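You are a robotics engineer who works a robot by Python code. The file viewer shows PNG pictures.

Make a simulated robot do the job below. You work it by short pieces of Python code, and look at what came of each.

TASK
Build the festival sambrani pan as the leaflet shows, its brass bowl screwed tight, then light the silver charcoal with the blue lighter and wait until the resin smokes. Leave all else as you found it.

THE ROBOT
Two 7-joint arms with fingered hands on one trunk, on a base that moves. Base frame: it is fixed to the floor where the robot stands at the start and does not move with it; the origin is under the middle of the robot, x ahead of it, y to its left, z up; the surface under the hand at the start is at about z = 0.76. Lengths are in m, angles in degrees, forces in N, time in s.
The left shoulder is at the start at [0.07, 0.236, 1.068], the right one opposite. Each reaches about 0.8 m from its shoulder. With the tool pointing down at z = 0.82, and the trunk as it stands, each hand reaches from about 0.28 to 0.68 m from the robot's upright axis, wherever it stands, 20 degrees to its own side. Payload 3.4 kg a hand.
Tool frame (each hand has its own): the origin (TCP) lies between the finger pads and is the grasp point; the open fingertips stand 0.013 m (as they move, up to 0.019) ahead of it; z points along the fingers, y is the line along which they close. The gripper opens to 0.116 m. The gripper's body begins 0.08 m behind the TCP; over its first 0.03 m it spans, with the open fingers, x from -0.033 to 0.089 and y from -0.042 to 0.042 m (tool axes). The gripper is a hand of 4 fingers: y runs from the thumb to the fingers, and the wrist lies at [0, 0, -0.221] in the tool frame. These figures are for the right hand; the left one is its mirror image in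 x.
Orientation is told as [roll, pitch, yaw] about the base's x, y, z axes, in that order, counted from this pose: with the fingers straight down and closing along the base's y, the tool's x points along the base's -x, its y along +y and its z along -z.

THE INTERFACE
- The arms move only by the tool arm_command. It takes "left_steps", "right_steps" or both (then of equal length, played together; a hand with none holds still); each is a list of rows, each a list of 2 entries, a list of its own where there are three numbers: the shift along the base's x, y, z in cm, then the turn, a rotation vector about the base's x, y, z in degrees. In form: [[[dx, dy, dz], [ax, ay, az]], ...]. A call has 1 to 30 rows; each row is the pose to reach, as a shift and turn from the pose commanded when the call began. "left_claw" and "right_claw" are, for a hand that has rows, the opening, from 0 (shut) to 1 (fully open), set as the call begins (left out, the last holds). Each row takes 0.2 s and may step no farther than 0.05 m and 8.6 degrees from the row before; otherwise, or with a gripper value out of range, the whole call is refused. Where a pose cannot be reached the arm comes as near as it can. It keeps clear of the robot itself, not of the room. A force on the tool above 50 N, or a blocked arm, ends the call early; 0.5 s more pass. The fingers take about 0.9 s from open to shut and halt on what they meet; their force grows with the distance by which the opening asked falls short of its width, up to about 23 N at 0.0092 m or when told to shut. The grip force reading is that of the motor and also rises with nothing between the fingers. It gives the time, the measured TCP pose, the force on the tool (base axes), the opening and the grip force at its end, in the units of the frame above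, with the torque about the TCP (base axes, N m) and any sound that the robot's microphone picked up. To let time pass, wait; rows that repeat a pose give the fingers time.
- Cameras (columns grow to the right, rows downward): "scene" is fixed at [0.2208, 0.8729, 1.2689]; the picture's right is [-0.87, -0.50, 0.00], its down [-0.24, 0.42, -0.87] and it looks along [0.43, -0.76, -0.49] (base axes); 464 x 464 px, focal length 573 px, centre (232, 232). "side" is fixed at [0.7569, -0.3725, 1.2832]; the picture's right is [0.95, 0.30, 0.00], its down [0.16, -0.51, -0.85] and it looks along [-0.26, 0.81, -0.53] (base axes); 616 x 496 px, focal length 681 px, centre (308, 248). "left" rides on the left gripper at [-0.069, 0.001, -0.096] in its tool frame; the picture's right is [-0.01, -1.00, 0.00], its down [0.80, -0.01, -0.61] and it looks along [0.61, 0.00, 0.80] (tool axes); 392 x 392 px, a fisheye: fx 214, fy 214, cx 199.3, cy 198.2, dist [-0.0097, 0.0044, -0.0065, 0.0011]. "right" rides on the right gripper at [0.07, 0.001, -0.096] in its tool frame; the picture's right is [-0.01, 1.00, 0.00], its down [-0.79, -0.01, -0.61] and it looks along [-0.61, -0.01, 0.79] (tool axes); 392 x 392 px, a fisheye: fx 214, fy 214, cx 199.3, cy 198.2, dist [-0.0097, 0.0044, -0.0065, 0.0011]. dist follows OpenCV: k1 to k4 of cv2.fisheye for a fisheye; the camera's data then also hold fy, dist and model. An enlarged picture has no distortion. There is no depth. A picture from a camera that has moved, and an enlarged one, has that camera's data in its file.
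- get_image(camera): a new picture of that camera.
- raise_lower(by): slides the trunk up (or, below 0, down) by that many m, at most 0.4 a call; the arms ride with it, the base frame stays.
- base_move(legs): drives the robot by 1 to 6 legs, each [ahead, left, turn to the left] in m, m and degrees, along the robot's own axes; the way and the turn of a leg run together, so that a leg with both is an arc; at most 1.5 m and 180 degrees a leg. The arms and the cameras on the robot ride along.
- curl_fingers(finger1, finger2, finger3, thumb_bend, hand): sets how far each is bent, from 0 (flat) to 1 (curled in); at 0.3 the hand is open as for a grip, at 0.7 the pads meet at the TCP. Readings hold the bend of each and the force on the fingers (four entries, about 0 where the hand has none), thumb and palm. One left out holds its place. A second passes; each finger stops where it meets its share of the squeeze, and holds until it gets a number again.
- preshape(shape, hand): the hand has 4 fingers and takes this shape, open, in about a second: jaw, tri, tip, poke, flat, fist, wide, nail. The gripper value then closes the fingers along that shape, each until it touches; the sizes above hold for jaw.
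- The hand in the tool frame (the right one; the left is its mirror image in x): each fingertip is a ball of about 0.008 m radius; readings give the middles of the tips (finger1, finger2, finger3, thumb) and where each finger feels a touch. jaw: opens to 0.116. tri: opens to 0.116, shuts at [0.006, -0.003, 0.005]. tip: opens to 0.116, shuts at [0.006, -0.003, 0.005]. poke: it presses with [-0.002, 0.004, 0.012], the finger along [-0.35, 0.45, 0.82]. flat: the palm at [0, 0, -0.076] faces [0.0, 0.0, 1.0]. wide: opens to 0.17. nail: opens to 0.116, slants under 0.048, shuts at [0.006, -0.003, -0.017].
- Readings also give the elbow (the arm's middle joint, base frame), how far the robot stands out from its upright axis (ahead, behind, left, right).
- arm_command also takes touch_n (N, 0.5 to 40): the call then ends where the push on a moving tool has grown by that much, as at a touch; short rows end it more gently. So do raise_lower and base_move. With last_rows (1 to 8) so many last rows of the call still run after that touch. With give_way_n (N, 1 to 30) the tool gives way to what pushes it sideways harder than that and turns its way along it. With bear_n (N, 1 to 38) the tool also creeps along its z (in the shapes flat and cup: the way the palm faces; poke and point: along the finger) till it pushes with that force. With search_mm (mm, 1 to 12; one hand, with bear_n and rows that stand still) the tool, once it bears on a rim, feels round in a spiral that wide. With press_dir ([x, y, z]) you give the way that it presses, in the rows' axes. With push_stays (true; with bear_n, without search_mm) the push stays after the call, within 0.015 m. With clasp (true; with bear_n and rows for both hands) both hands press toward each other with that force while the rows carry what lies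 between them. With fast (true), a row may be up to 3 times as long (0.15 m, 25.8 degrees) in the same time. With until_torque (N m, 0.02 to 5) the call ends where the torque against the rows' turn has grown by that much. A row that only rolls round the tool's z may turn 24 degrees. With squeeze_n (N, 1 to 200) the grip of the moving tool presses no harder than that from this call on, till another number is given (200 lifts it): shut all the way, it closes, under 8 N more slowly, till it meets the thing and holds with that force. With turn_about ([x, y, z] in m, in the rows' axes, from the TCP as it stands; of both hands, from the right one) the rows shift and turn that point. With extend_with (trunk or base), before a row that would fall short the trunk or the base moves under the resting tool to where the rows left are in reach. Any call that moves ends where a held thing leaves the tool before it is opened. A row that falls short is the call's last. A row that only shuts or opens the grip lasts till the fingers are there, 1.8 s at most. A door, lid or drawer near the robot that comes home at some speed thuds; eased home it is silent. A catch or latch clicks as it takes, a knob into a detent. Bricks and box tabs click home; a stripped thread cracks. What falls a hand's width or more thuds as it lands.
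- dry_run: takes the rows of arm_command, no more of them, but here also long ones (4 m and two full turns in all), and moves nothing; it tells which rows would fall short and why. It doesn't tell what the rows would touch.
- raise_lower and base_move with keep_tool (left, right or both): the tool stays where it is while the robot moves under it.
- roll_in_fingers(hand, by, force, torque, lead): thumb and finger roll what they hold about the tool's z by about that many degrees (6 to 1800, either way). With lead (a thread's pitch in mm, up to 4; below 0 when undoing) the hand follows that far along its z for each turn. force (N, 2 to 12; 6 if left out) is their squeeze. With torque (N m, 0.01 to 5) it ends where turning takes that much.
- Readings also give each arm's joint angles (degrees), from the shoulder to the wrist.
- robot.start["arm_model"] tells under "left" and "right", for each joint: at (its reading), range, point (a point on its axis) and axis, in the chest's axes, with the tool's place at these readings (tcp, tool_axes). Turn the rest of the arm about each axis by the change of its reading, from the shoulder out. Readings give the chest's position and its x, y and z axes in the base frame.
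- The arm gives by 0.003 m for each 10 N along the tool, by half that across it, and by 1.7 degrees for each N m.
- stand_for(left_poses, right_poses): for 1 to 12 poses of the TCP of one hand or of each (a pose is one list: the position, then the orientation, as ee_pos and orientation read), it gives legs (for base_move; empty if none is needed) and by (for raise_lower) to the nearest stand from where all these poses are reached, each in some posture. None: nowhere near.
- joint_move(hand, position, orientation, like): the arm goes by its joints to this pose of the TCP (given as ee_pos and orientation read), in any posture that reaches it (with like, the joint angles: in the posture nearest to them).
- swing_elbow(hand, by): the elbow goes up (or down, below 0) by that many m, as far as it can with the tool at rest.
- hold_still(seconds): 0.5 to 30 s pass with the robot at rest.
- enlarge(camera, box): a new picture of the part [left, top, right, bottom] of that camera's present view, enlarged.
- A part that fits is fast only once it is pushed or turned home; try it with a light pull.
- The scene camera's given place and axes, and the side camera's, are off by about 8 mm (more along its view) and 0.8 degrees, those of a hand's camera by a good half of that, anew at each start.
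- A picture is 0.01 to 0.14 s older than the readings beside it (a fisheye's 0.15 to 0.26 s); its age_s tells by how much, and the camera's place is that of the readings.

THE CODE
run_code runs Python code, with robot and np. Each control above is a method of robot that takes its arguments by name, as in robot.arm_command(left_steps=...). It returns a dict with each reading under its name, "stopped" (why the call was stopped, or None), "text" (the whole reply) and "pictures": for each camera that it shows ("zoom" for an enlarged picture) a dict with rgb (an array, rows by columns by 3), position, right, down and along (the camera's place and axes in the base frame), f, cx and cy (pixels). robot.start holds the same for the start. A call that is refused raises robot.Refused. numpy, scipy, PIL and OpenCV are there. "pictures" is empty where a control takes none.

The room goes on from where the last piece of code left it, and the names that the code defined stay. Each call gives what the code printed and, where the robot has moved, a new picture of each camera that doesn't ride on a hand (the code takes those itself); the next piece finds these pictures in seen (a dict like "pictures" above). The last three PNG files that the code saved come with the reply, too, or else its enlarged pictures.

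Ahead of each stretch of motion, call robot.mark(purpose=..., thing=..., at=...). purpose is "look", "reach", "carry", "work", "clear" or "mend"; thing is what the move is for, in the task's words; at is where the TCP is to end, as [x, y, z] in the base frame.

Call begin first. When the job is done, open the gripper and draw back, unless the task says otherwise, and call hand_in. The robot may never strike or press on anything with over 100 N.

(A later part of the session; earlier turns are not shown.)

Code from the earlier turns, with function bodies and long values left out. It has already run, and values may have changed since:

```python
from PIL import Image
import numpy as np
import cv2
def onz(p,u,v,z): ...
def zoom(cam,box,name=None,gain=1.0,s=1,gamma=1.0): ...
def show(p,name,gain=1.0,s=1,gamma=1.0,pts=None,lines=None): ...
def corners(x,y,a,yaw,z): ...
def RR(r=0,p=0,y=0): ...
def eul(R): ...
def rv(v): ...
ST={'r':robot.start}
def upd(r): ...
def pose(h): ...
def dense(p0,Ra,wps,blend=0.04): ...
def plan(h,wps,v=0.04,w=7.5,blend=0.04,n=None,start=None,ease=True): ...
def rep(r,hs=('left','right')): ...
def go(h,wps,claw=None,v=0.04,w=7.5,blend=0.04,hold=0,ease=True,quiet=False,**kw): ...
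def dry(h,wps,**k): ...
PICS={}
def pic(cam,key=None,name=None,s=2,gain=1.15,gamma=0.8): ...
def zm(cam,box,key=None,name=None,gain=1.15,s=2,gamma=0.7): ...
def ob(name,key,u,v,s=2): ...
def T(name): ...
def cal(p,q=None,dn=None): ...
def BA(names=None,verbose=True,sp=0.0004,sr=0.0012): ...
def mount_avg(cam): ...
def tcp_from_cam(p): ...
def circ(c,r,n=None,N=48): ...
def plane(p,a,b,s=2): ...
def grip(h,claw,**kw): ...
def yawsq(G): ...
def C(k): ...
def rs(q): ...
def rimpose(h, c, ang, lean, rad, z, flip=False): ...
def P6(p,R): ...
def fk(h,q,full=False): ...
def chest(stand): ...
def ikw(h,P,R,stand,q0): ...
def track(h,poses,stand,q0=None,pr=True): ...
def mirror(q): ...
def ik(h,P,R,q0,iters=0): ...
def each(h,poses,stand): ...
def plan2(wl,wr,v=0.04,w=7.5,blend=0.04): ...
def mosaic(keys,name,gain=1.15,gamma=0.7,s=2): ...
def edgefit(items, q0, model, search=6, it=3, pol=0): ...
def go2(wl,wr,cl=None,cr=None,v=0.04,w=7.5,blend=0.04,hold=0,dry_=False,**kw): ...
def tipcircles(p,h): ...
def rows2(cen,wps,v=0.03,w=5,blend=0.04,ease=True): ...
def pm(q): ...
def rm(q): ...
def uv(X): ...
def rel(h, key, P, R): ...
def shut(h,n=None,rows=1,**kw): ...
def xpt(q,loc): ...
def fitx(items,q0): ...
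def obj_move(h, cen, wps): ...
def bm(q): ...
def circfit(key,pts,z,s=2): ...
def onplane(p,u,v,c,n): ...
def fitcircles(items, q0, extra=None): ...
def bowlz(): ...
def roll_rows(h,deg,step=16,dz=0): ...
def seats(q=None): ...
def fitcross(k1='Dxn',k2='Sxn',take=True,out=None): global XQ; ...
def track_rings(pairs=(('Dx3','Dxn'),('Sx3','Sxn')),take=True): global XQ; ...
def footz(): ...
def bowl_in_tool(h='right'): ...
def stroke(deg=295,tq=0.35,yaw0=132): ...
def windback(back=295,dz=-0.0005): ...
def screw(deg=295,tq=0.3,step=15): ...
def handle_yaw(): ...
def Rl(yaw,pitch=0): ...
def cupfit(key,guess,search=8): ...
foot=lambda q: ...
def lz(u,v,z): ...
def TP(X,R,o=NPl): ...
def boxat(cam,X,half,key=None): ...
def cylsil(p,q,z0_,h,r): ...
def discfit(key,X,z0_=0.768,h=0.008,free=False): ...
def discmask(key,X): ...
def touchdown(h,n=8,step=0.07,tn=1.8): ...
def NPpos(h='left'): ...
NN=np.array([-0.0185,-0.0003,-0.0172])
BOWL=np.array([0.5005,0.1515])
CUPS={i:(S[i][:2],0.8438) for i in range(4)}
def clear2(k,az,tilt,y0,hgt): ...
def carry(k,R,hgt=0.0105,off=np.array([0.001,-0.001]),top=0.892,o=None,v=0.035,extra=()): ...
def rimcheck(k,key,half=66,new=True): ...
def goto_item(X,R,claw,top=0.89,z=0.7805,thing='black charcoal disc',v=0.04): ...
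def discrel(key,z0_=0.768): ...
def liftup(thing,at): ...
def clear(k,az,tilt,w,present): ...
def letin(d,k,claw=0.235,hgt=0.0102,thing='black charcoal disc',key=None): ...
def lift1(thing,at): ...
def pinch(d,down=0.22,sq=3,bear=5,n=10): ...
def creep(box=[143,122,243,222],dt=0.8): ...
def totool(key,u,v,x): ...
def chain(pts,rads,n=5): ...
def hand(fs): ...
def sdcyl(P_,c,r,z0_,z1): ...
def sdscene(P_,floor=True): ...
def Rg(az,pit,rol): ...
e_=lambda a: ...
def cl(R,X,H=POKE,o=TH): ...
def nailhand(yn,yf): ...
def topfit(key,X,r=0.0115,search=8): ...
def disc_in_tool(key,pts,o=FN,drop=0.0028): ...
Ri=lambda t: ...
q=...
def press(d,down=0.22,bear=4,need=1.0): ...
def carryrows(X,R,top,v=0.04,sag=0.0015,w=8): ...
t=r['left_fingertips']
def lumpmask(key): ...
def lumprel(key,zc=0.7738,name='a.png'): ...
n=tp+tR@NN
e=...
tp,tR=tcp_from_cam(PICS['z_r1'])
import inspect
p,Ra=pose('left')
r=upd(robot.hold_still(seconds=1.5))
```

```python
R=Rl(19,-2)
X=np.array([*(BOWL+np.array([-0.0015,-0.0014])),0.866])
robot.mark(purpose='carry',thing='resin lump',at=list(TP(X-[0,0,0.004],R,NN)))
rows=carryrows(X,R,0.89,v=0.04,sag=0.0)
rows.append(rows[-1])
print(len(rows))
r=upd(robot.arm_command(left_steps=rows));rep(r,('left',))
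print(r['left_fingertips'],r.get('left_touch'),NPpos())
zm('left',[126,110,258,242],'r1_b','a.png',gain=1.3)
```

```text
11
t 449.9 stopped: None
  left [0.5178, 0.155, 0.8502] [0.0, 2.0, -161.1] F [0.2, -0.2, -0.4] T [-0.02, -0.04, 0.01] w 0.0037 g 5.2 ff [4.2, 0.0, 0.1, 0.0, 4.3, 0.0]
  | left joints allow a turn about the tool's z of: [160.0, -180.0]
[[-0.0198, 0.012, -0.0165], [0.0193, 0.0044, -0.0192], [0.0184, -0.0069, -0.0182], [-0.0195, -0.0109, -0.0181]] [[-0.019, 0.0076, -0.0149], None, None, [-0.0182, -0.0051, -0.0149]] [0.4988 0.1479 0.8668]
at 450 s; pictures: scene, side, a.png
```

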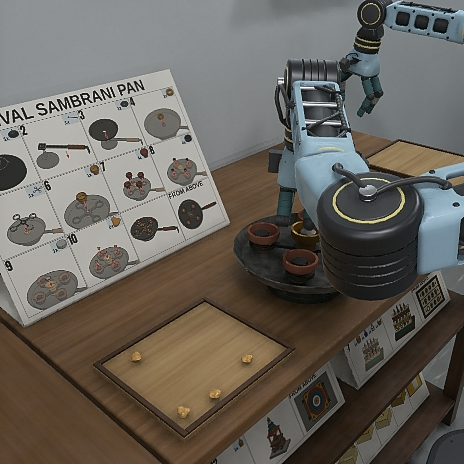

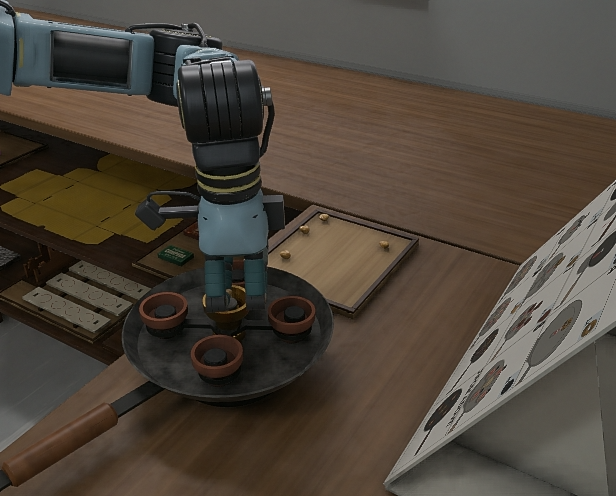

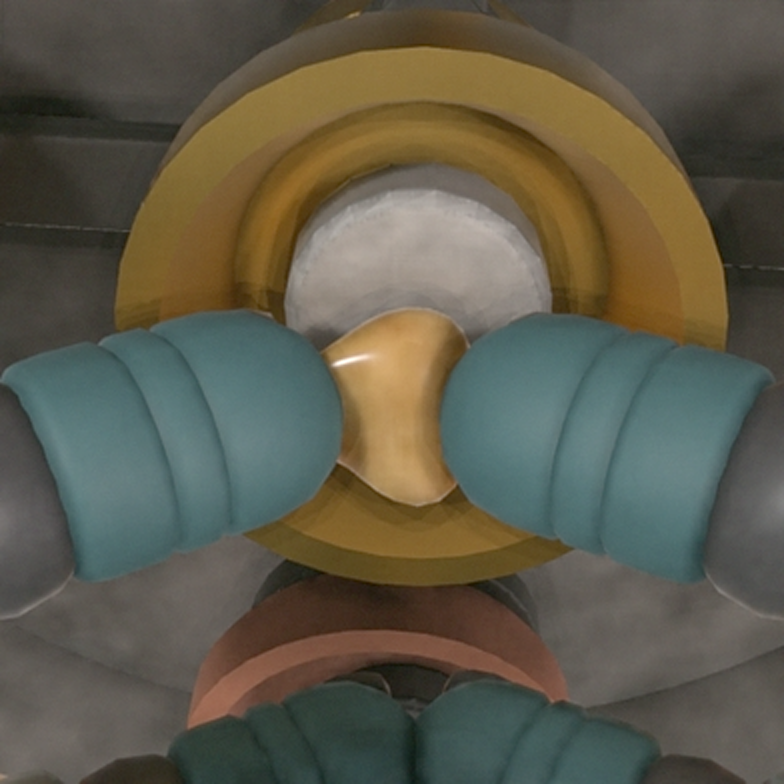

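```python
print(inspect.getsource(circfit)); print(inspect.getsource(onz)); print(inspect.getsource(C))
from scipy.optimize import least_squares
def fitc(key,pts,r,X0,s=2):
    p=C(key)
    def res(q):
        out=[]
        for u in pts:
            Y=onz(p,np.array(u)/s,q[2]); out.append((np.linalg.norm(Y[:2]-q[:2])-r)*1000)
        return out
    o=least_squares(res,X0,x_scale=0.001);return o.x,np.round(o.fun,2)
q,e=fitc('r1_b',[(115,320),(425,46),(727,335),(410,584),(200,127),(650,143),(262,541),(560,545)],0.0249,[*BOWL,0.855]);print(q,e)
tp,tR=tcp_from_cam(PICS['r1_b']);t=np.array(ST['r']['left_fingertips']);n=tp+tR@((t[0]+t[3])/2);print('n',n,n-q)
p=C('r1_b')
print('disc',circfit('r1_b',[np.array(u)/2 for u in [(286,300),(420,188),(550,305),(320,222),(515,224)]],q[2]-0.0058))
print('lump',onz(p,np.array([398,405])/2,n[2]-0.002))
```

```text
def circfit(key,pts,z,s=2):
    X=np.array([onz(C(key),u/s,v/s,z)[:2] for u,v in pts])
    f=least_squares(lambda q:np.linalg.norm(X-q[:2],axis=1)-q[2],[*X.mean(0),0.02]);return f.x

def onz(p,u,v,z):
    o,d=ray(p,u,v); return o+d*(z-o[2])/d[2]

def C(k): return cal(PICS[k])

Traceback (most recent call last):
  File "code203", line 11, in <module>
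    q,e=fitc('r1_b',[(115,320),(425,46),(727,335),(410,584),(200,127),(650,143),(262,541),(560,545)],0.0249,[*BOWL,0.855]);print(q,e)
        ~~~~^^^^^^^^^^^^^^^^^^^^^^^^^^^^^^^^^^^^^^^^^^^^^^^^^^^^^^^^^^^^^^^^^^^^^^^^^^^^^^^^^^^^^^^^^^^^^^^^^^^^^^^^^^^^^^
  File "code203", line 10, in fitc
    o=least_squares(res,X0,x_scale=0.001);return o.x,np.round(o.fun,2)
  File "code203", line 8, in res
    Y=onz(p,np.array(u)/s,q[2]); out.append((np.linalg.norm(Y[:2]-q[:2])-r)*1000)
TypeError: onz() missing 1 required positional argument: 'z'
at 450 s; pictures: none, as the robot has not moved
```

```python
def fitc(key,pts,r,X0,s=2):
    p=C(key)
    def res(q): return [(np.linalg.norm(onz(p,u[0]/s,u[1]/s,q[2])[:2]-q[:2])-r)*1000 for u in pts]
    o=least_squares(res,X0,x_scale=0.001);return o.x,np.round(o.fun,2)
q,e=fitc('r1_b',[(115,320),(425,46),(727,335),(410,584),(200,127),(650,143),(262,541),(560,545)],0.0249,[*BOWL,0.855]);print(q,e)
tp,tR=tcp_from_cam(PICS['r1_b']);t=np.array(ST['r']['left_fingertips']);n=tp+tR@((t[0]+t[3])/2);print('n',n,n-q)
p=C('r1_b')
print('disc',circfit('r1_b',[(286,300),(420,188),(550,305),(320,222),(515,224)],q[2]-0.0058))
print('lump',onz(p,398/2,405/2,n[2]-0.002))
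```

```text
[0.5006 0.1499 0.8537] [-0.02 -0.02  0.39  0.47 -0.03 -0.13 -0.05 -0.63]
n [0.4986 0.1474 0.8662] [-0.002  -0.0025  0.0125]
disc [0.4998 0.1494 0.0114]
lump [0.499  0.1477 0.8642]
at 450 s; pictures: none, as the robot has not moved
```

```python
r=upd(robot.arm_command(left_steps=[[[0.12,0.19,-0.35],[0,0,0]],[[0.12,0.19,-0.62],[0,0,0]]]));rep(r,('left',));print(NPpos())
robot.mark(purpose='clear',thing='resin lump',at=list(pose('left')[0]+[0,0,0.035]))
r=grip('left',0.15)
zm('left',[126,110,258,242],'r1_rel','a.png',gain=1.3)
```

```text
t 450.8 stopped: None
  left [0.5195, 0.1573, 0.8446] [0.1, 2.0, -161.1] F [0.7, 0.5, 0.2] T [-0.03, 0.03, 0.01] w 0.0038 g 5.2 ff [4.7, 0.1, 0.0, 0.0, 4.5, 0.0]
  | left joints allow a turn about the tool's z of: [160.0, -180.0]
[0.5005 0.1503 0.8612]
t 452.3 stopped: None
  left [0.5191, 0.1574, 0.8453] [0.1, 2.0, -161.1] F [0.6, 1.8, 2.5] T [-0.11, 0.09, 0.0] w 0.0193 g 1.5 ff [3.2, 0.0, 0.1, 0.0, 1.6, 0.0]
  | left joints allow a turn about the tool's z of: [160.0, -180.0]
  tips [[-0.0189, 0.0188, -0.0185], [0.019, 0.016, -0.0177], [0.019, -0.016, -0.0178], [-0.0183, -0.0173, -0.0178]]
at 452 s; pictures: scene, side, a.png
```

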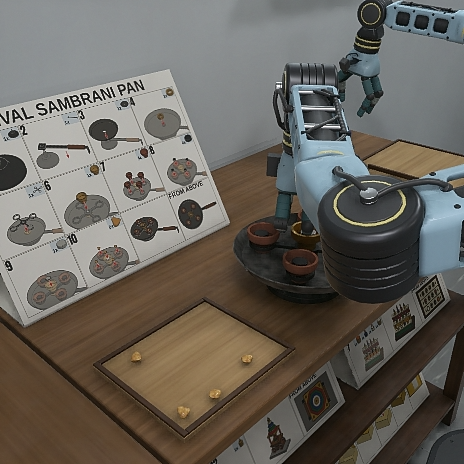

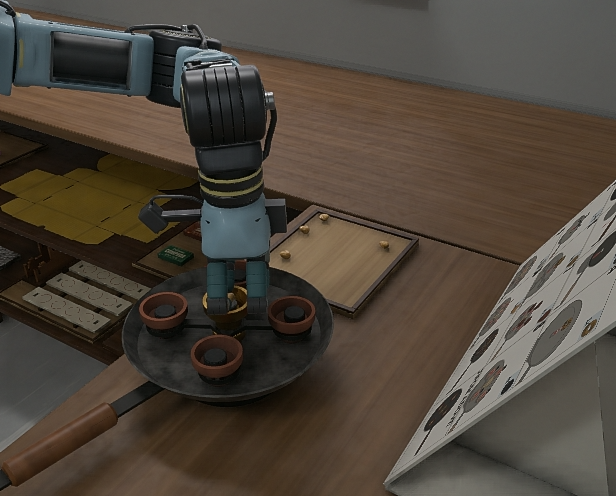

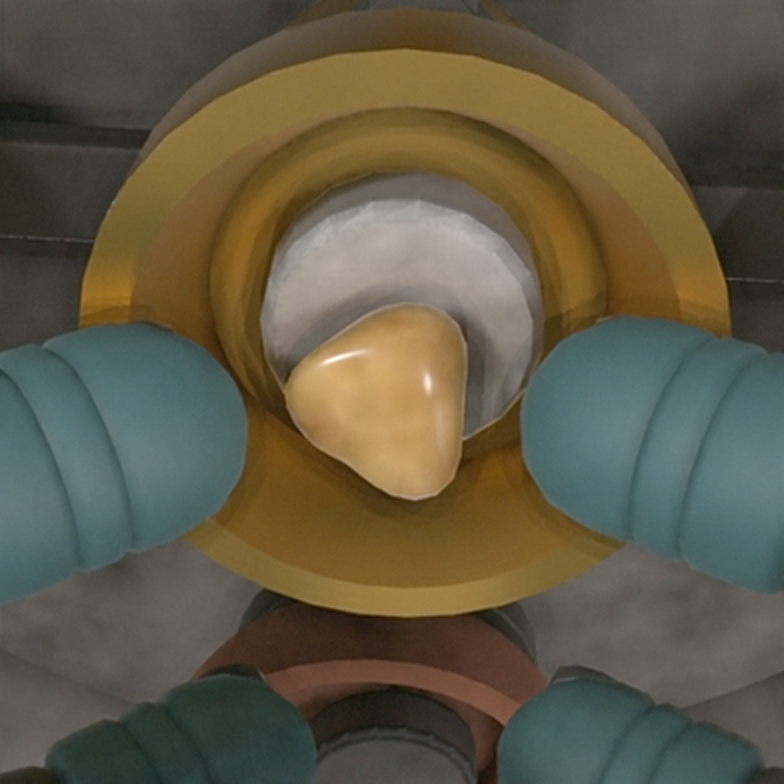

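```python
LP={2:(0.4867,0.3688),3:(0.4911,0.4409),4:(0.5079,0.4827),5:(0.6113,0.4353)}
def ortho(p,c,z,half=0.014,N=280):
    xs=np.linspace(-half,half,N)
    G=np.stack(np.meshgrid(xs,xs),-1)   # col -> +x, row -> -y
    P=np.stack([c[0]+G[...,0],c[1]-G[...,1],np.full((N,N),z)],-1).reshape(-1,3)
    A=np.array([p['right'],p['down'],p['along']]);Y=(P-np.array(p['position']))@A.T
    u=(p['cx']+p['f']*Y[:,0]/Y[:,2]).reshape(N,N).astype(np.float32);v=(p['cy']+p['f']*Y[:,1]/Y[:,2]).reshape(N,N).astype(np.float32)
    a=cv2.remap(np.asarray(p['rgb']),u-0.5,v-0.5,cv2.INTER_CUBIC)
    return np.clip(255*(a/255.)**0.75*1.25,0,255).astype(np.uint8)
rows_=[];raw=[]
for cam in('scene','side'):
    row=[];rw=[]
    for k,c in LP.items():
        zm(cam,boxat(cam,[*c,0.7737],30),f'L{k}{cam}')
        row.append(ortho(C(f'L{k}{cam}'),c,0.7737))
        a=np.asarray(PICS[f'L{k}{cam}']['rgb']);h,w=a.shape[:2];s=min(h,w)//4
        rw.append(cv2.resize(np.clip(255*(a[h//2-s:h//2+s,w//2-s:w//2+s]/255.)**0.75*1.25,0,255).astype(np.uint8),(280,280),interpolation=cv2.INTER_CUBIC))
    rows_.append(np.hstack(row));raw.append(np.hstack(rw))
Image.fromarray(np.vstack(rows_)).save('a.png');Image.fromarray(np.vstack(raw)).save('b.png')
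print([k for k in PICS if PICS[k].get('cam')=='left'][-40:])
```

```text
['z_k1e', 'z_h', 'l_x', 'z_k1f', 'z_k1g', 'z_h1', 'z_h2', 'z_c1', 'z_k4', 'z_k3', 'z_h0', 'l_p', 'z_p', 'l_poke', 'l_pk', 'z_pk', 'z_pk2', 'l_q', 'z_q', 'z_q2', 'z_q3', 'z_q4', 'z_q5', 'z_q6', 'z_q7', 'z_cc1', 'z_cc2', 'z_ag', 'l_b', 'z_r1', 'z_r1b', 'l_r', 'r1_now', 'l_now', 'r1_td', 'r1_cl', 'r1_lf', 'r1_lf2', 'r1_b', 'r1_rel']
at 452 s; pictures: a.png, b.png
```

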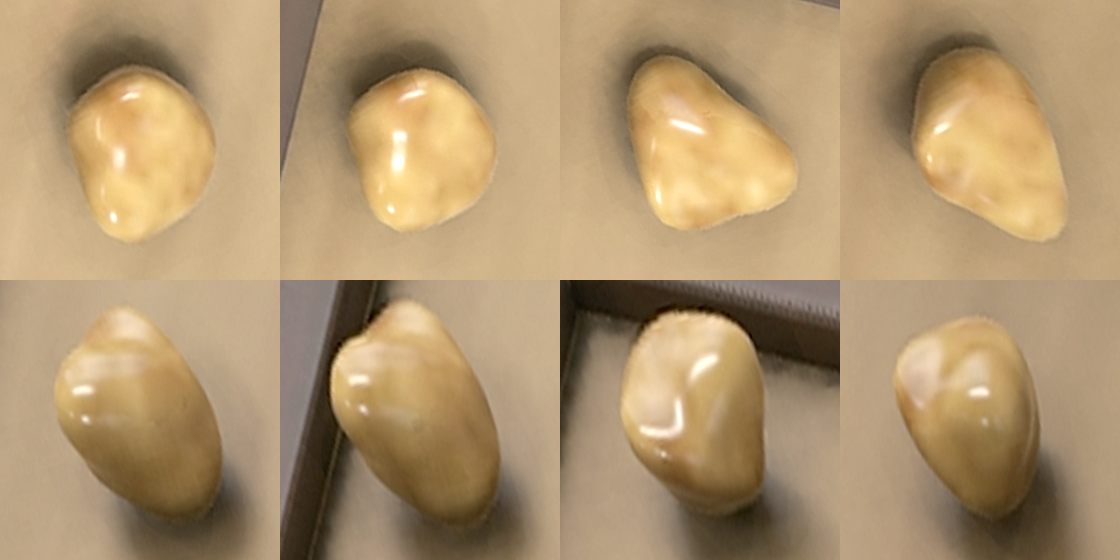

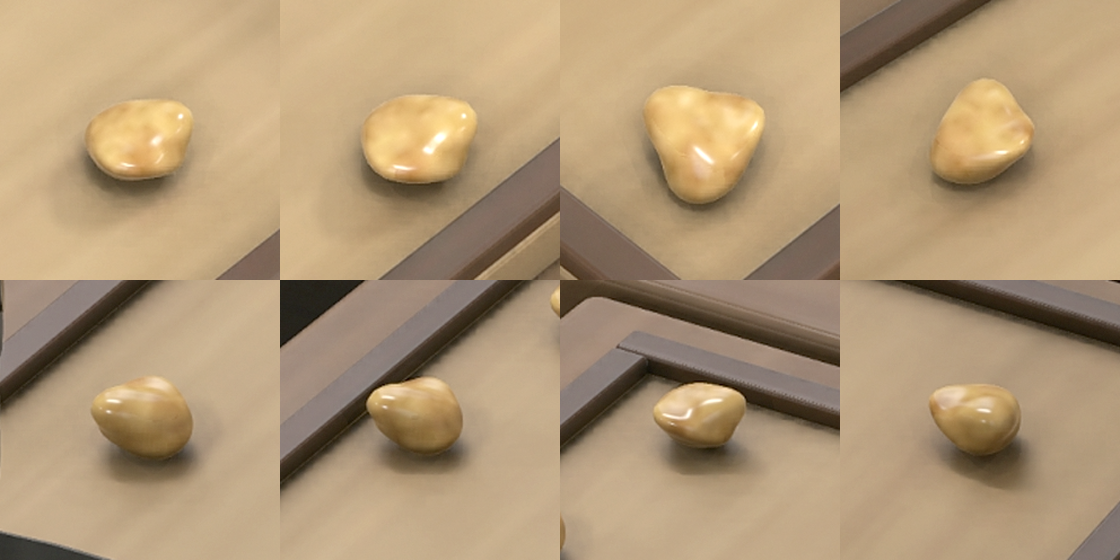

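```python
def lrel(key,uv,s=2):
    p=C(key);tp,tR=tcp_from_cam(PICS[key]);n=tp+tR@NN
    L=onz(p,uv[0]/s,uv[1]/s,0.7737);return L,n,tR.T@(L-n)
print('r1 ref',lrel('r1_td',(385,426)))
for k,az in((0,11),(0,20),(1,65),(1,75),(2,-57),(2,-65),(3,-60)): print(k,az,clear2(k,az,2,0.017,0.008))
R=Rl(11,-2)
r=goto_item(np.array(LP[2])+[0.0005,-0.001],R,None,top=0.892,z=0.790,thing='resin lump')
zm('left',[153,120,233,200],'r2_a','a.png',gain=1.3)
zm('side',boxat('side',[*BOWL,0.85],30),'s_b1','b.png',gain=1.4,s=1)
```

```text
r1 ref (array([0.5309, 0.3235, 0.7737]), array([0.5305, 0.3242, 0.7774]), array([-0.    ,  0.0008,  0.0037]))
0 11 (7.4, '0')
0 20 (7.4, '0')
1 65 (7.4, '1')
1 75 (7.4, '1')
2 -57 (1.4, 'b')
2 -65 (0.6, 'b')
3 -60 (7.4, '3')
t 454.9 stopped: None
  left [0.5051, 0.3721, 0.7725] [0.0, 2.2, -168.9] F [-0.2, -0.7, -0.5] T [-0.01, -0.02, -0.02] w 0.0169 g 0.1 ff [0.0, 0.0, 0.0, 0.0, 0.1, 0.1]
  | left joints allow a turn about the tool's z of: [120.0, -220.0]
at 455 s; pictures: scene, side, a.png, b.png
```

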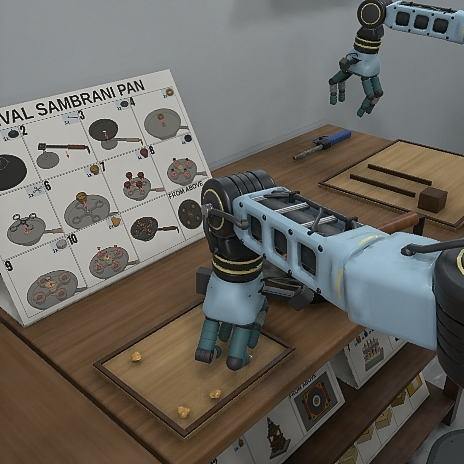

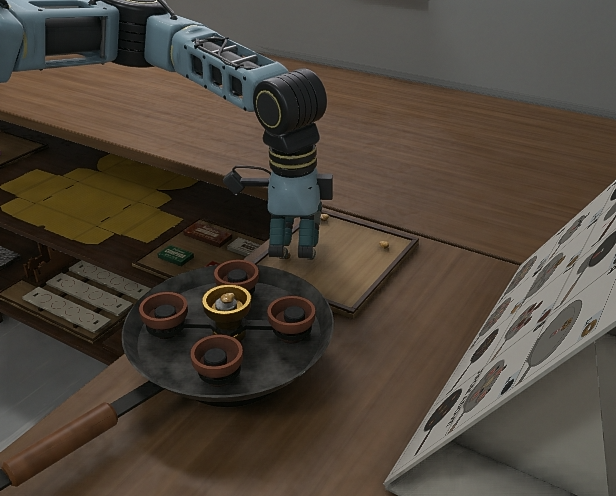

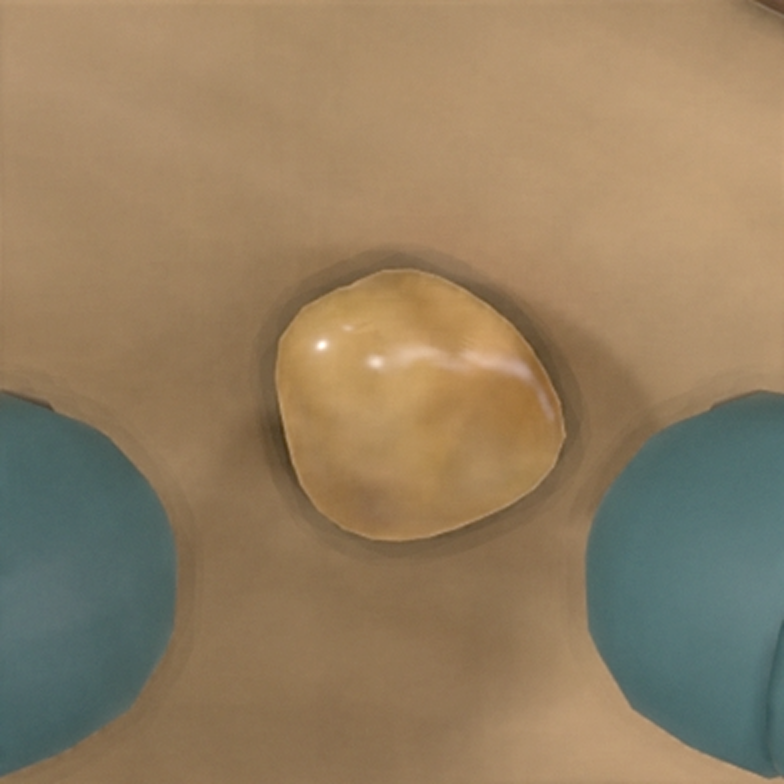

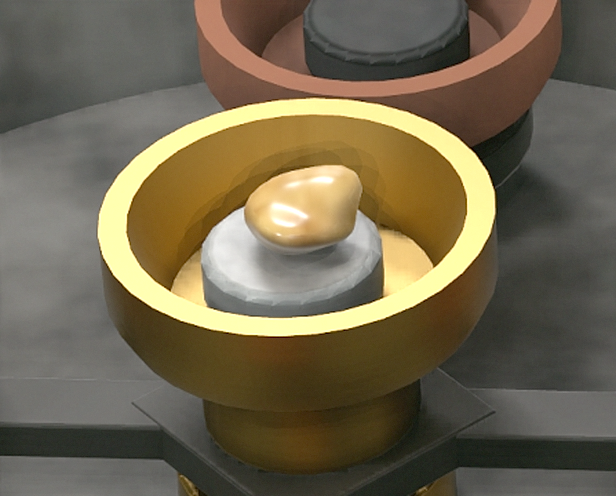

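```python
L,n,o=lrel('r2_a',(412,404));print(L,n,o)
def downon(L,az,z=0.7805,claw=0.215,bear=3,thing='resin lump'):
    R=Rl(az,-2);X=np.array([L[0],L[1],z]);p,Ra=pose('left');n0=p+Ra@NN
    robot.mark(purpose='reach',thing=thing,at=list(TP(X-[0,0,0.003],R,NN)))
    r=go('left',[(TP([L[0],L[1],n0[2]-0.003],R,NN),R),(TP(X,R,NN),R)],claw=claw,v=0.01,w=6,blend=0.002)
    r=press([0,0],down=0.33,bear=bear,need=0.0)
    if sum(r['left_finger forces'])<1.5:
        r=upd(robot.arm_command(left_steps=[[[0,0,-0.06],[0,0,0]]]*2,bear_n=bear));rep(r,('left',))
    return r
r=downon(L,2)
zm('left',[153,132,233,212],'r2_td','a.png',gain=1.3)
```

```text
[0.4849 0.3676 0.7737] [0.4864 0.3677 0.7875] [-0.0019 -0.0003  0.0137]
t 456.5 stopped: None
  left [0.5064, 0.3667, 0.7634] [-0.1, 2.1, -177.9] F [0.1, -0.3, 0.2] T [-0.02, -0.02, -0.04] w 0.024 g 0.0 ff [0.0, 0.1, 0.1, 0.0, 0.0, 0.0]
  | left joints allow a turn about the tool's z of: [110.0, -230.0]
t 457.3 stopped: None
  left [0.5046, 0.3669, 0.7598] [-0.1, 2.0, -177.8] F [0.4, 1.1, 4.4] T [0.02, 0.15, -0.05] w 0.0245 g 0.2 ff [2.1, 0.0, 0.0, 0.0, 3.2, 0.0]
  | left joints allow a turn about the tool's z of: [110.0, -230.0]
at 457 s; pictures: scene, side, a.png
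```

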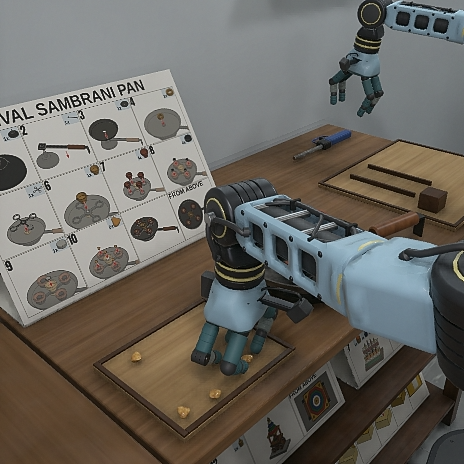

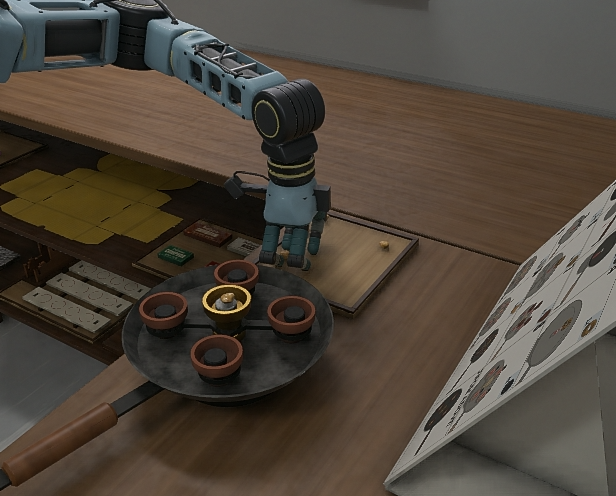

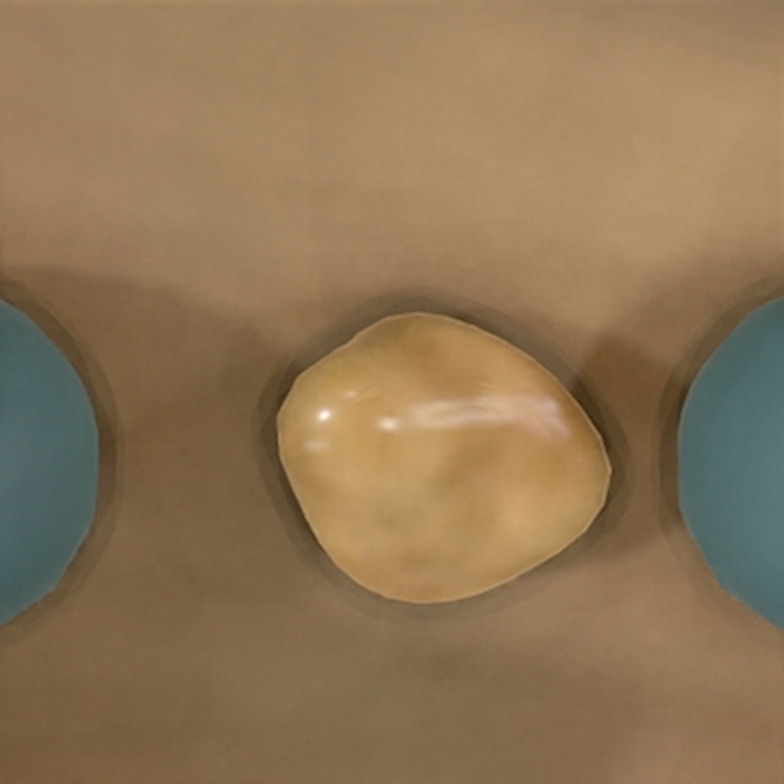

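```python
d=0.0018*e_(2)+0.0015*e_(92)
r=upd(robot.arm_command(left_steps=[[[d[0]*100,d[1]*100,0.02],[0,0,0]]]*2,bear_n=3));rep(r,('left',))
zm('left',[153,132,233,212],'r2_td2','a.png',gain=1.3)
```

```text
t 458.0 stopped: None
  left [0.5062, 0.3687, 0.7601] [-0.1, 1.9, -177.9] F [-1.9, -0.4, 4.2] T [0.0, 0.07, -0.02] w 0.0251 g 0.0 ff [1.8, 0.0, 0.1, 0.1, 2.2, 0.0]
  | left joints allow a turn about the tool's z of: [110.0, -230.0]
at 458 s; pictures: scene, side, a.png
```

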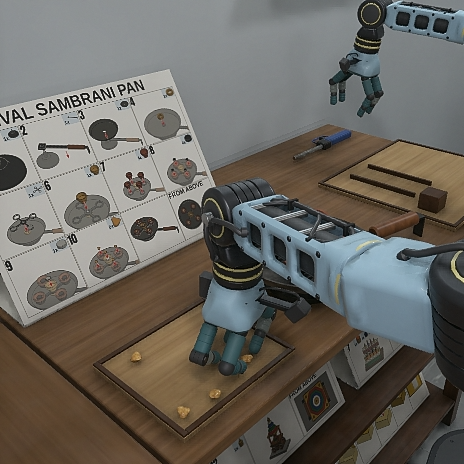

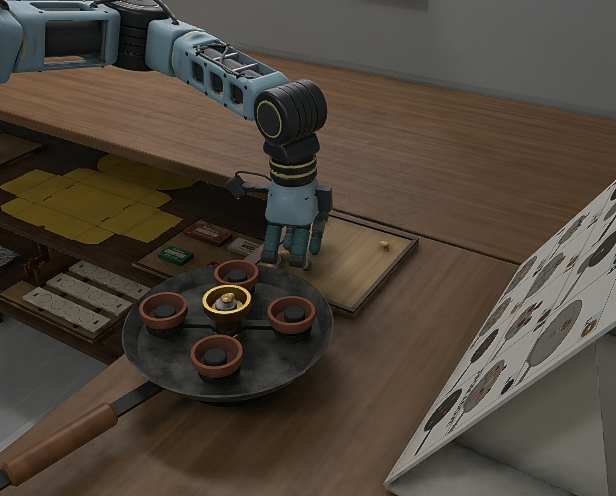

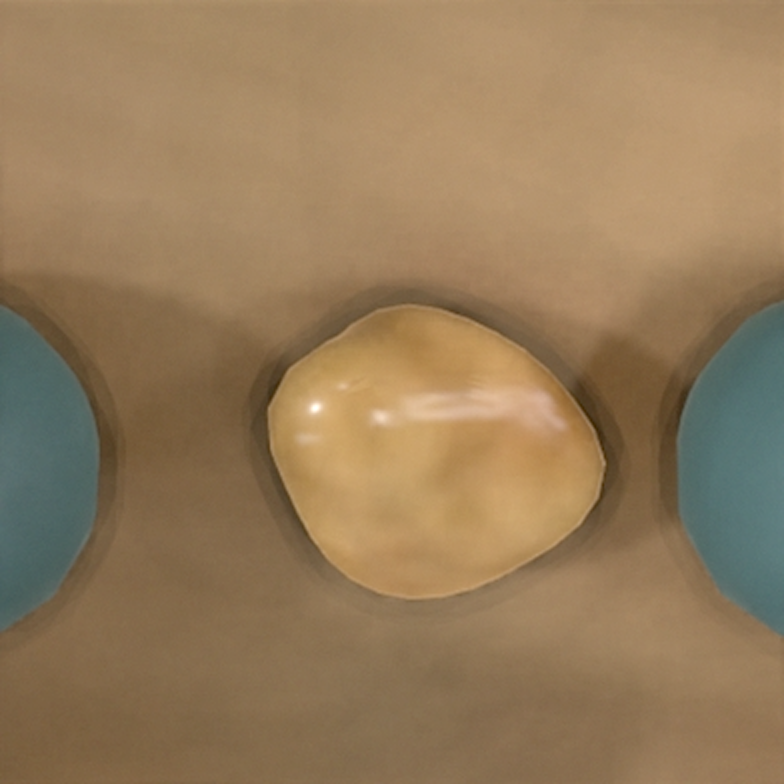

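```python
def pinch_lift(key,dest):
    r=upd(robot.arm_command(left_steps=[[[0,0,0],[0,0,0]]],left_claw=0.0,squeeze_n=5,bear_n=4));rep(r,('left',))
    print(r['left_fingertips'],r.get('left_touch'))
    zm('left',[153,132,233,212],key+'_cl','a.png',gain=1.3)
    t=np.array(r['left_fingertips'])
    if t[0,1]-t[3,1]<0.020: print('EMPTY');return r
    robot.mark(purpose='carry',thing='resin lump',at=list(dest))
    r=upd(robot.arm_command(left_steps=[[[0,0,0.8],[0,0,0]]]));rep(r,('left',))
    t=np.array(r['left_fingertips']);c=r.get('left_touch');print(t.tolist(),c)
    if c and c[0] and c[3]:
        for i in(0,3):
            v=np.array(c[i])-t[i];print('  normal x',round(np.degrees(np.arctan2(v[0],abs(v[1])))),'down',round(np.degrees(np.arctan2(v[2],abs(v[1])))))
    zm('left',[153,132,233,212],key+'_lf','b.png',gain=1.3)
    return r
r=pinch_lift('r2',TP([*CUPS[0][0],0.851],Rl(10,-2),NN))
```

```text
t 458.9 stopped: None
  left [0.5056, 0.3687, 0.7602] [-0.1, 1.9, -177.9] F [0.3, 0.7, 4.3] T [-0.02, 0.12, 0.0] w 0.0065 g 0.1 ff [3.0, 0.0, 0.1, 0.1, 4.8, 0.0]
  | left joints allow a turn about the tool's z of: [110.0, -230.0]
[[-0.019, 0.0149, -0.0175], [0.0188, 0.0096, -0.0163], [0.0194, -0.0107, -0.0167], [-0.0192, -0.0121, -0.0175]] [[-0.0211, 0.0089, -0.0132], None, None, [-0.0211, -0.0072, -0.0109]]
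t 459.7 stopped: None
  left [0.5053, 0.3695, 0.7656] [-0.1, 2.0, -177.9] F [-0.4, -0.2, 0.5] T [0.02, -0.02, 0.02] w 0.0051 g 4.8 ff [2.2, 0.0, 0.1, 0.0, 2.3, 0.0]
  | left joints allow a turn about the tool's z of: [110.0, -230.0]
[[-0.0187, 0.0117, -0.0191], [0.0196, 0.0071, -0.0189], [0.0186, -0.0057, -0.0198], [-0.019, -0.0112, -0.0181]] [[-0.019, 0.0064, -0.0153], None, None, [-0.0187, -0.0048, -0.0164]]
  normal x -3 down 36
  normal x 3 down 15
at 460 s; pictures: scene, side, a.png, b.png
```

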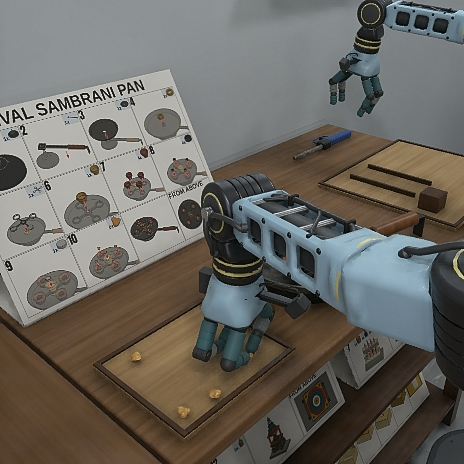

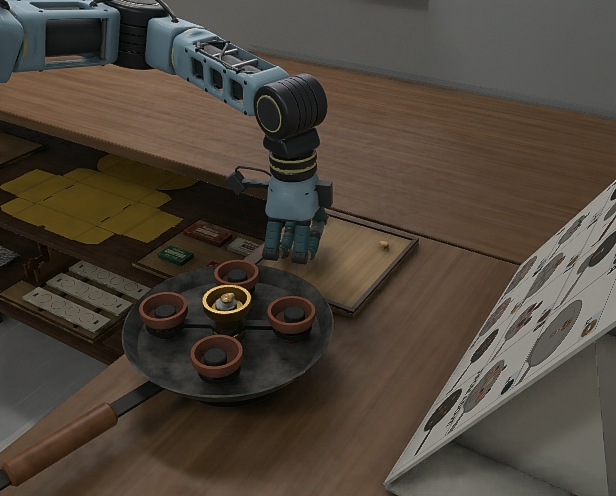

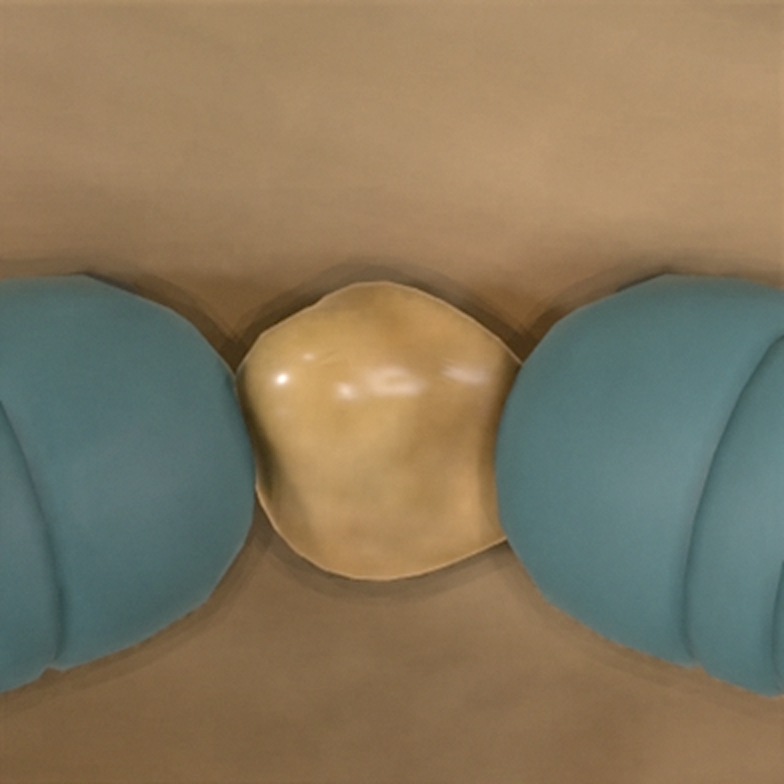

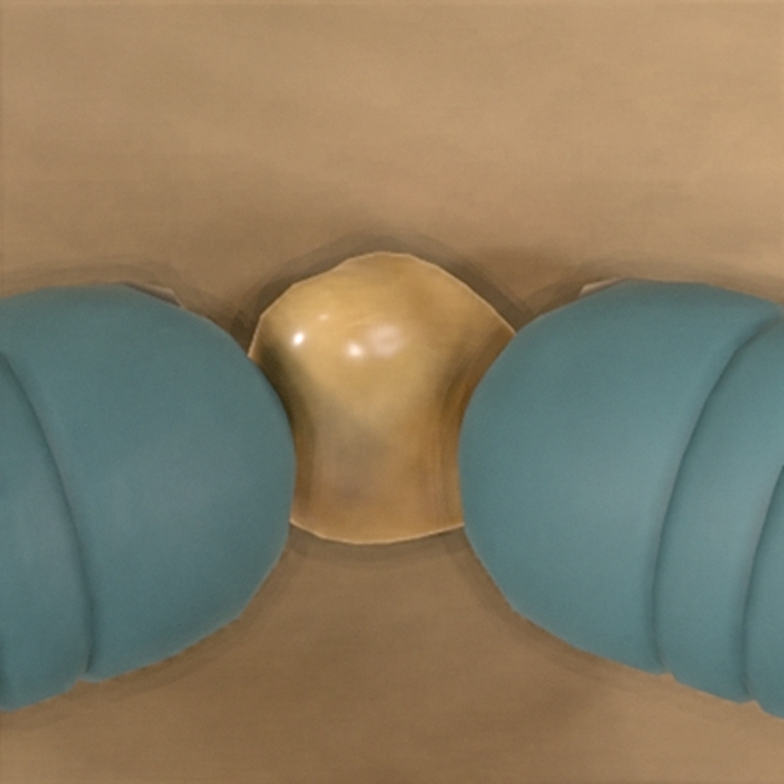

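```python
robot.mark(purpose='mend',thing='resin lump',at=[0.5056,0.369,0.760])
r=upd(robot.arm_command(left_steps=[[[0,0,-0.35],[0,0,0]],[[0,0,-0.6],[0,0,0]],[[0,0,-0.6],[0,0,0]],[[0,0,-0.6],[0,0,0]]],bear_n=5));rep(r,('left',))
print(r['left_fingertips'],r.get('left_touch'))
zm('left',[153,132,233,212],'r2_cl2','a.png',gain=1.3)
```

```text
t 460.7 stopped: None
  left [0.5068, 0.3682, 0.7602] [-0.1, 2.0, -177.9] F [0.3, 1.3, 7.0] T [0.04, 0.14, -0.02] w 0.0055 g 4.6 ff [5.4, 0.0, 0.0, 0.0, 6.3, 0.1]
  | left joints allow a turn about the tool's z of: [110.0, -230.0]
[[-0.0187, 0.0111, -0.0208], [0.0196, 0.0071, -0.0189], [0.0186, -0.0057, -0.0198], [-0.0188, -0.01, -0.0183]] [[-0.0196, 0.0056, -0.0177], None, None, [-0.0186, -0.0053, -0.017]]
at 461 s; pictures: scene, side, a.png
```

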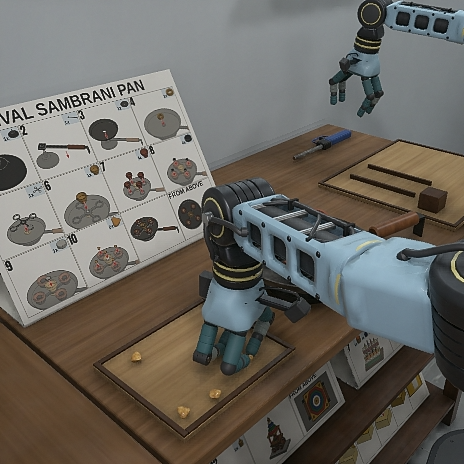

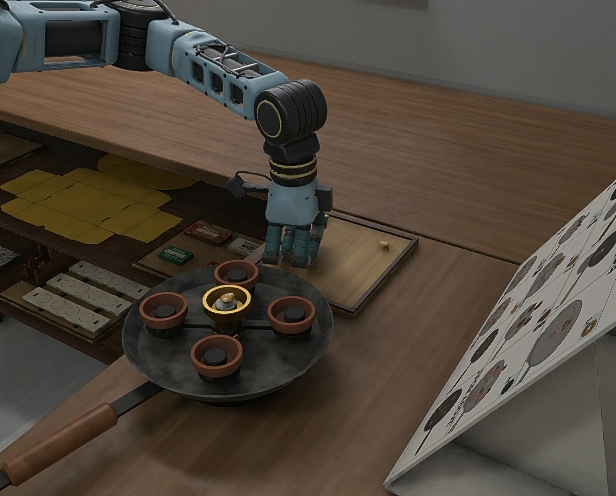

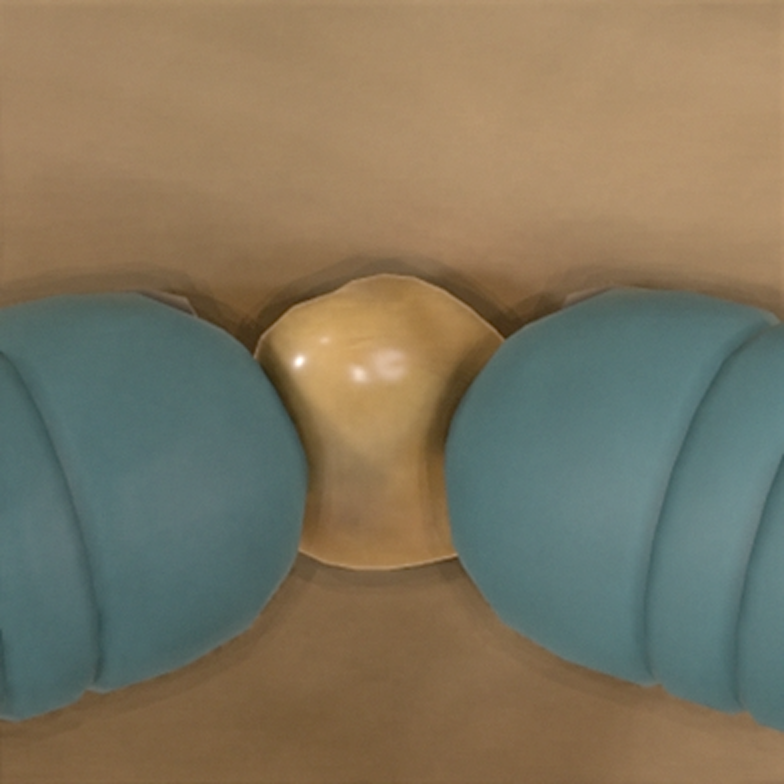

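```python
r=upd(robot.arm_command(left_steps=[[[0,0,0],[0,0,0]]]*2,left_claw=0.2,bear_n=3));rep(r,('left',))
print(r['left_fingertips'],r.get('left_touch'))
zm('left',[153,132,233,212],'r2_td3','a.png',gain=1.3)
```

```text
t 462.4 stopped: None
  left [0.5067, 0.3686, 0.7605] [-0.1, 2.0, -177.9] F [0.7, 0.4, 4.0] T [-0.02, 0.05, -0.03] w 0.0239 g 0.1 ff [1.4, 0.1, 0.1, 0.0, 2.2, 0.0]
  | left joints allow a turn about the tool's z of: [110.0, -230.0]
[[-0.0189, 0.0215, -0.0164], [0.0185, 0.0187, -0.018], [0.0185, -0.0197, -0.0182], [-0.0188, -0.0201, -0.0172]] [[-0.0233, 0.0189, -0.0082], None, None, [-0.0227, -0.0183, -0.0077]]
at 462 s; pictures: scene, side, a.png
```

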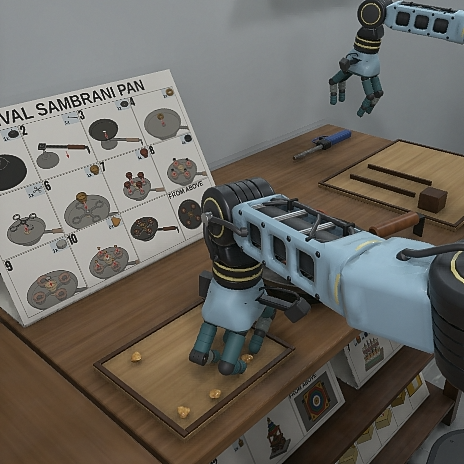

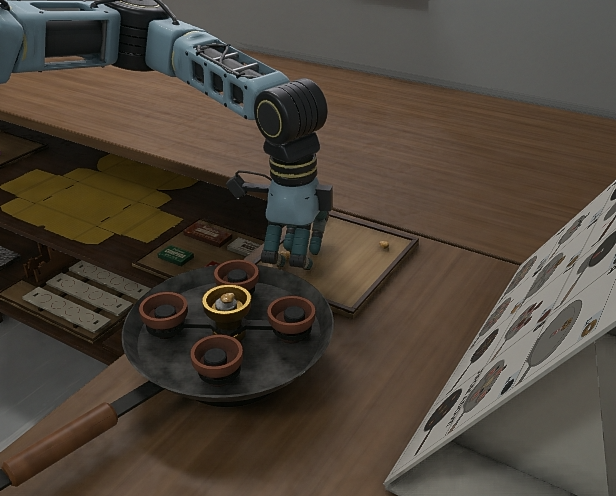

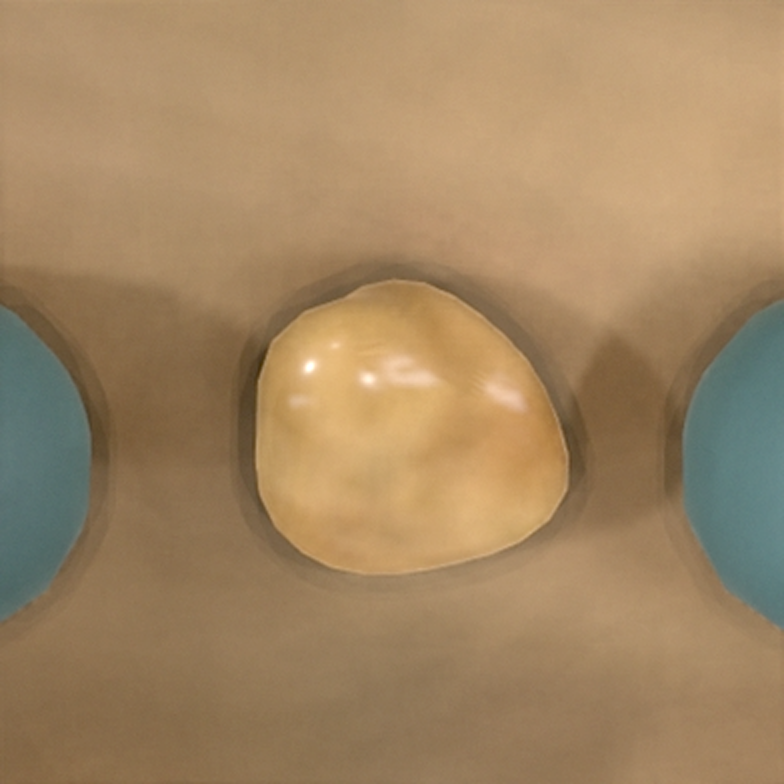

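```python
def pinch_lift(key,dest,bear=4):
    robot.mark(purpose='reach',thing='resin lump',at=list(pose('left')[0]))
    r=upd(robot.arm_command(left_steps=[[[0,0,0],[0,0,0]]],left_claw=0.0,squeeze_n=5,bear_n=bear));rep(r,('left',))
    k=0
    while r['left_gripper_force']<2.3 and k<3:
        r=upd(robot.arm_command(left_steps=[[[0,0,0],[0,0,0]]],bear_n=bear));rep(r,('left',));k+=1
    print(r['left_fingertips'],r.get('left_touch'))
    zm('left',[153,132,233,212],key+'_cl','a.png',gain=1.3)
    t=np.array(r['left_fingertips'])
    if t[0,1]-t[3,1]<0.019: print('EMPTY');return r
    robot.mark(purpose='carry',thing='resin lump',at=list(dest))
    r=upd(robot.arm_command(left_steps=[[[0,0,0.8],[0,0,0]]]));rep(r,('left',))
    t=np.array(r['left_fingertips']);c=r.get('left_touch');print(t.tolist(),c)
    if c and c[0] and c[3]:
        for i in(0,3):
            v=np.array(c[i])-t[i];print('  normal x',round(np.degrees(np.arctan2(v[0],abs(v[1])))),'down',round(np.degrees(np.arctan2(v[2],abs(v[1])))))
    zm('left',[153,132,233,212],key+'_lf','b.png',gain=1.3)
    return r
r=pinch_lift('r2',TP([*CUPS[0][0],0.851],Rl(10,-2),NN))
```

```text
t 463.3 stopped: None
  left [0.5062, 0.3681, 0.7604] [-0.1, 2.0, -177.9] F [1.4, 0.4, 3.6] T [-0.02, 0.08, -0.03] w 0.0062 g 0.0 ff [3.7, 0.0, 0.0, 0.0, 3.2, 0.0]
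  | left joints allow a turn about the tool's z of: [110.0, -230.0]
t 464.2 stopped: None
  left [0.5069, 0.3669, 0.7608] [-0.1, 2.0, -177.9] F [0.1, 0.6, 4.5] T [0.03, 0.11, 0.02] w 0.0051 g 4.5 ff [5.9, 0.0, 0.0, 0.1, 6.0, 0.0]
  | left joints allow a turn about the tool's z of: [110.0, -230.0]
[[-0.019, 0.0123, -0.0178], [0.0191, 0.0074, -0.0191], [0.0179, -0.0061, -0.0191], [-0.0178, -0.0108, -0.0174]] [[-0.019, 0.007, -0.0147], None, None, [-0.0196, -0.0053, -0.0152]]
t 465.0 stopped: None
  left [0.5063, 0.3687, 0.7654] [-0.1, 2.0, -177.9] F [-0.6, -0.1, -0.3] T [-0.03, 0.0, 0.01] w 0.0043 g 5.1 ff [3.7, 0.0, 0.0, 0.0, 3.9, 0.0]
  | left joints allow a turn about the tool's z of: [110.0, -230.0]
[[-0.0194, 0.014, -0.0184], [0.0191, 0.0074, -0.0191], [0.0179, -0.0061, -0.0191], [-0.0188, -0.0109, -0.017]] [[-0.0186, 0.0069, -0.0155], None, None, [-0.0194, -0.0054, -0.0146]]
  normal x 6 down 22
  normal x -6 down 24
at 465 s; pictures: scene, side, a.png, b.png
```

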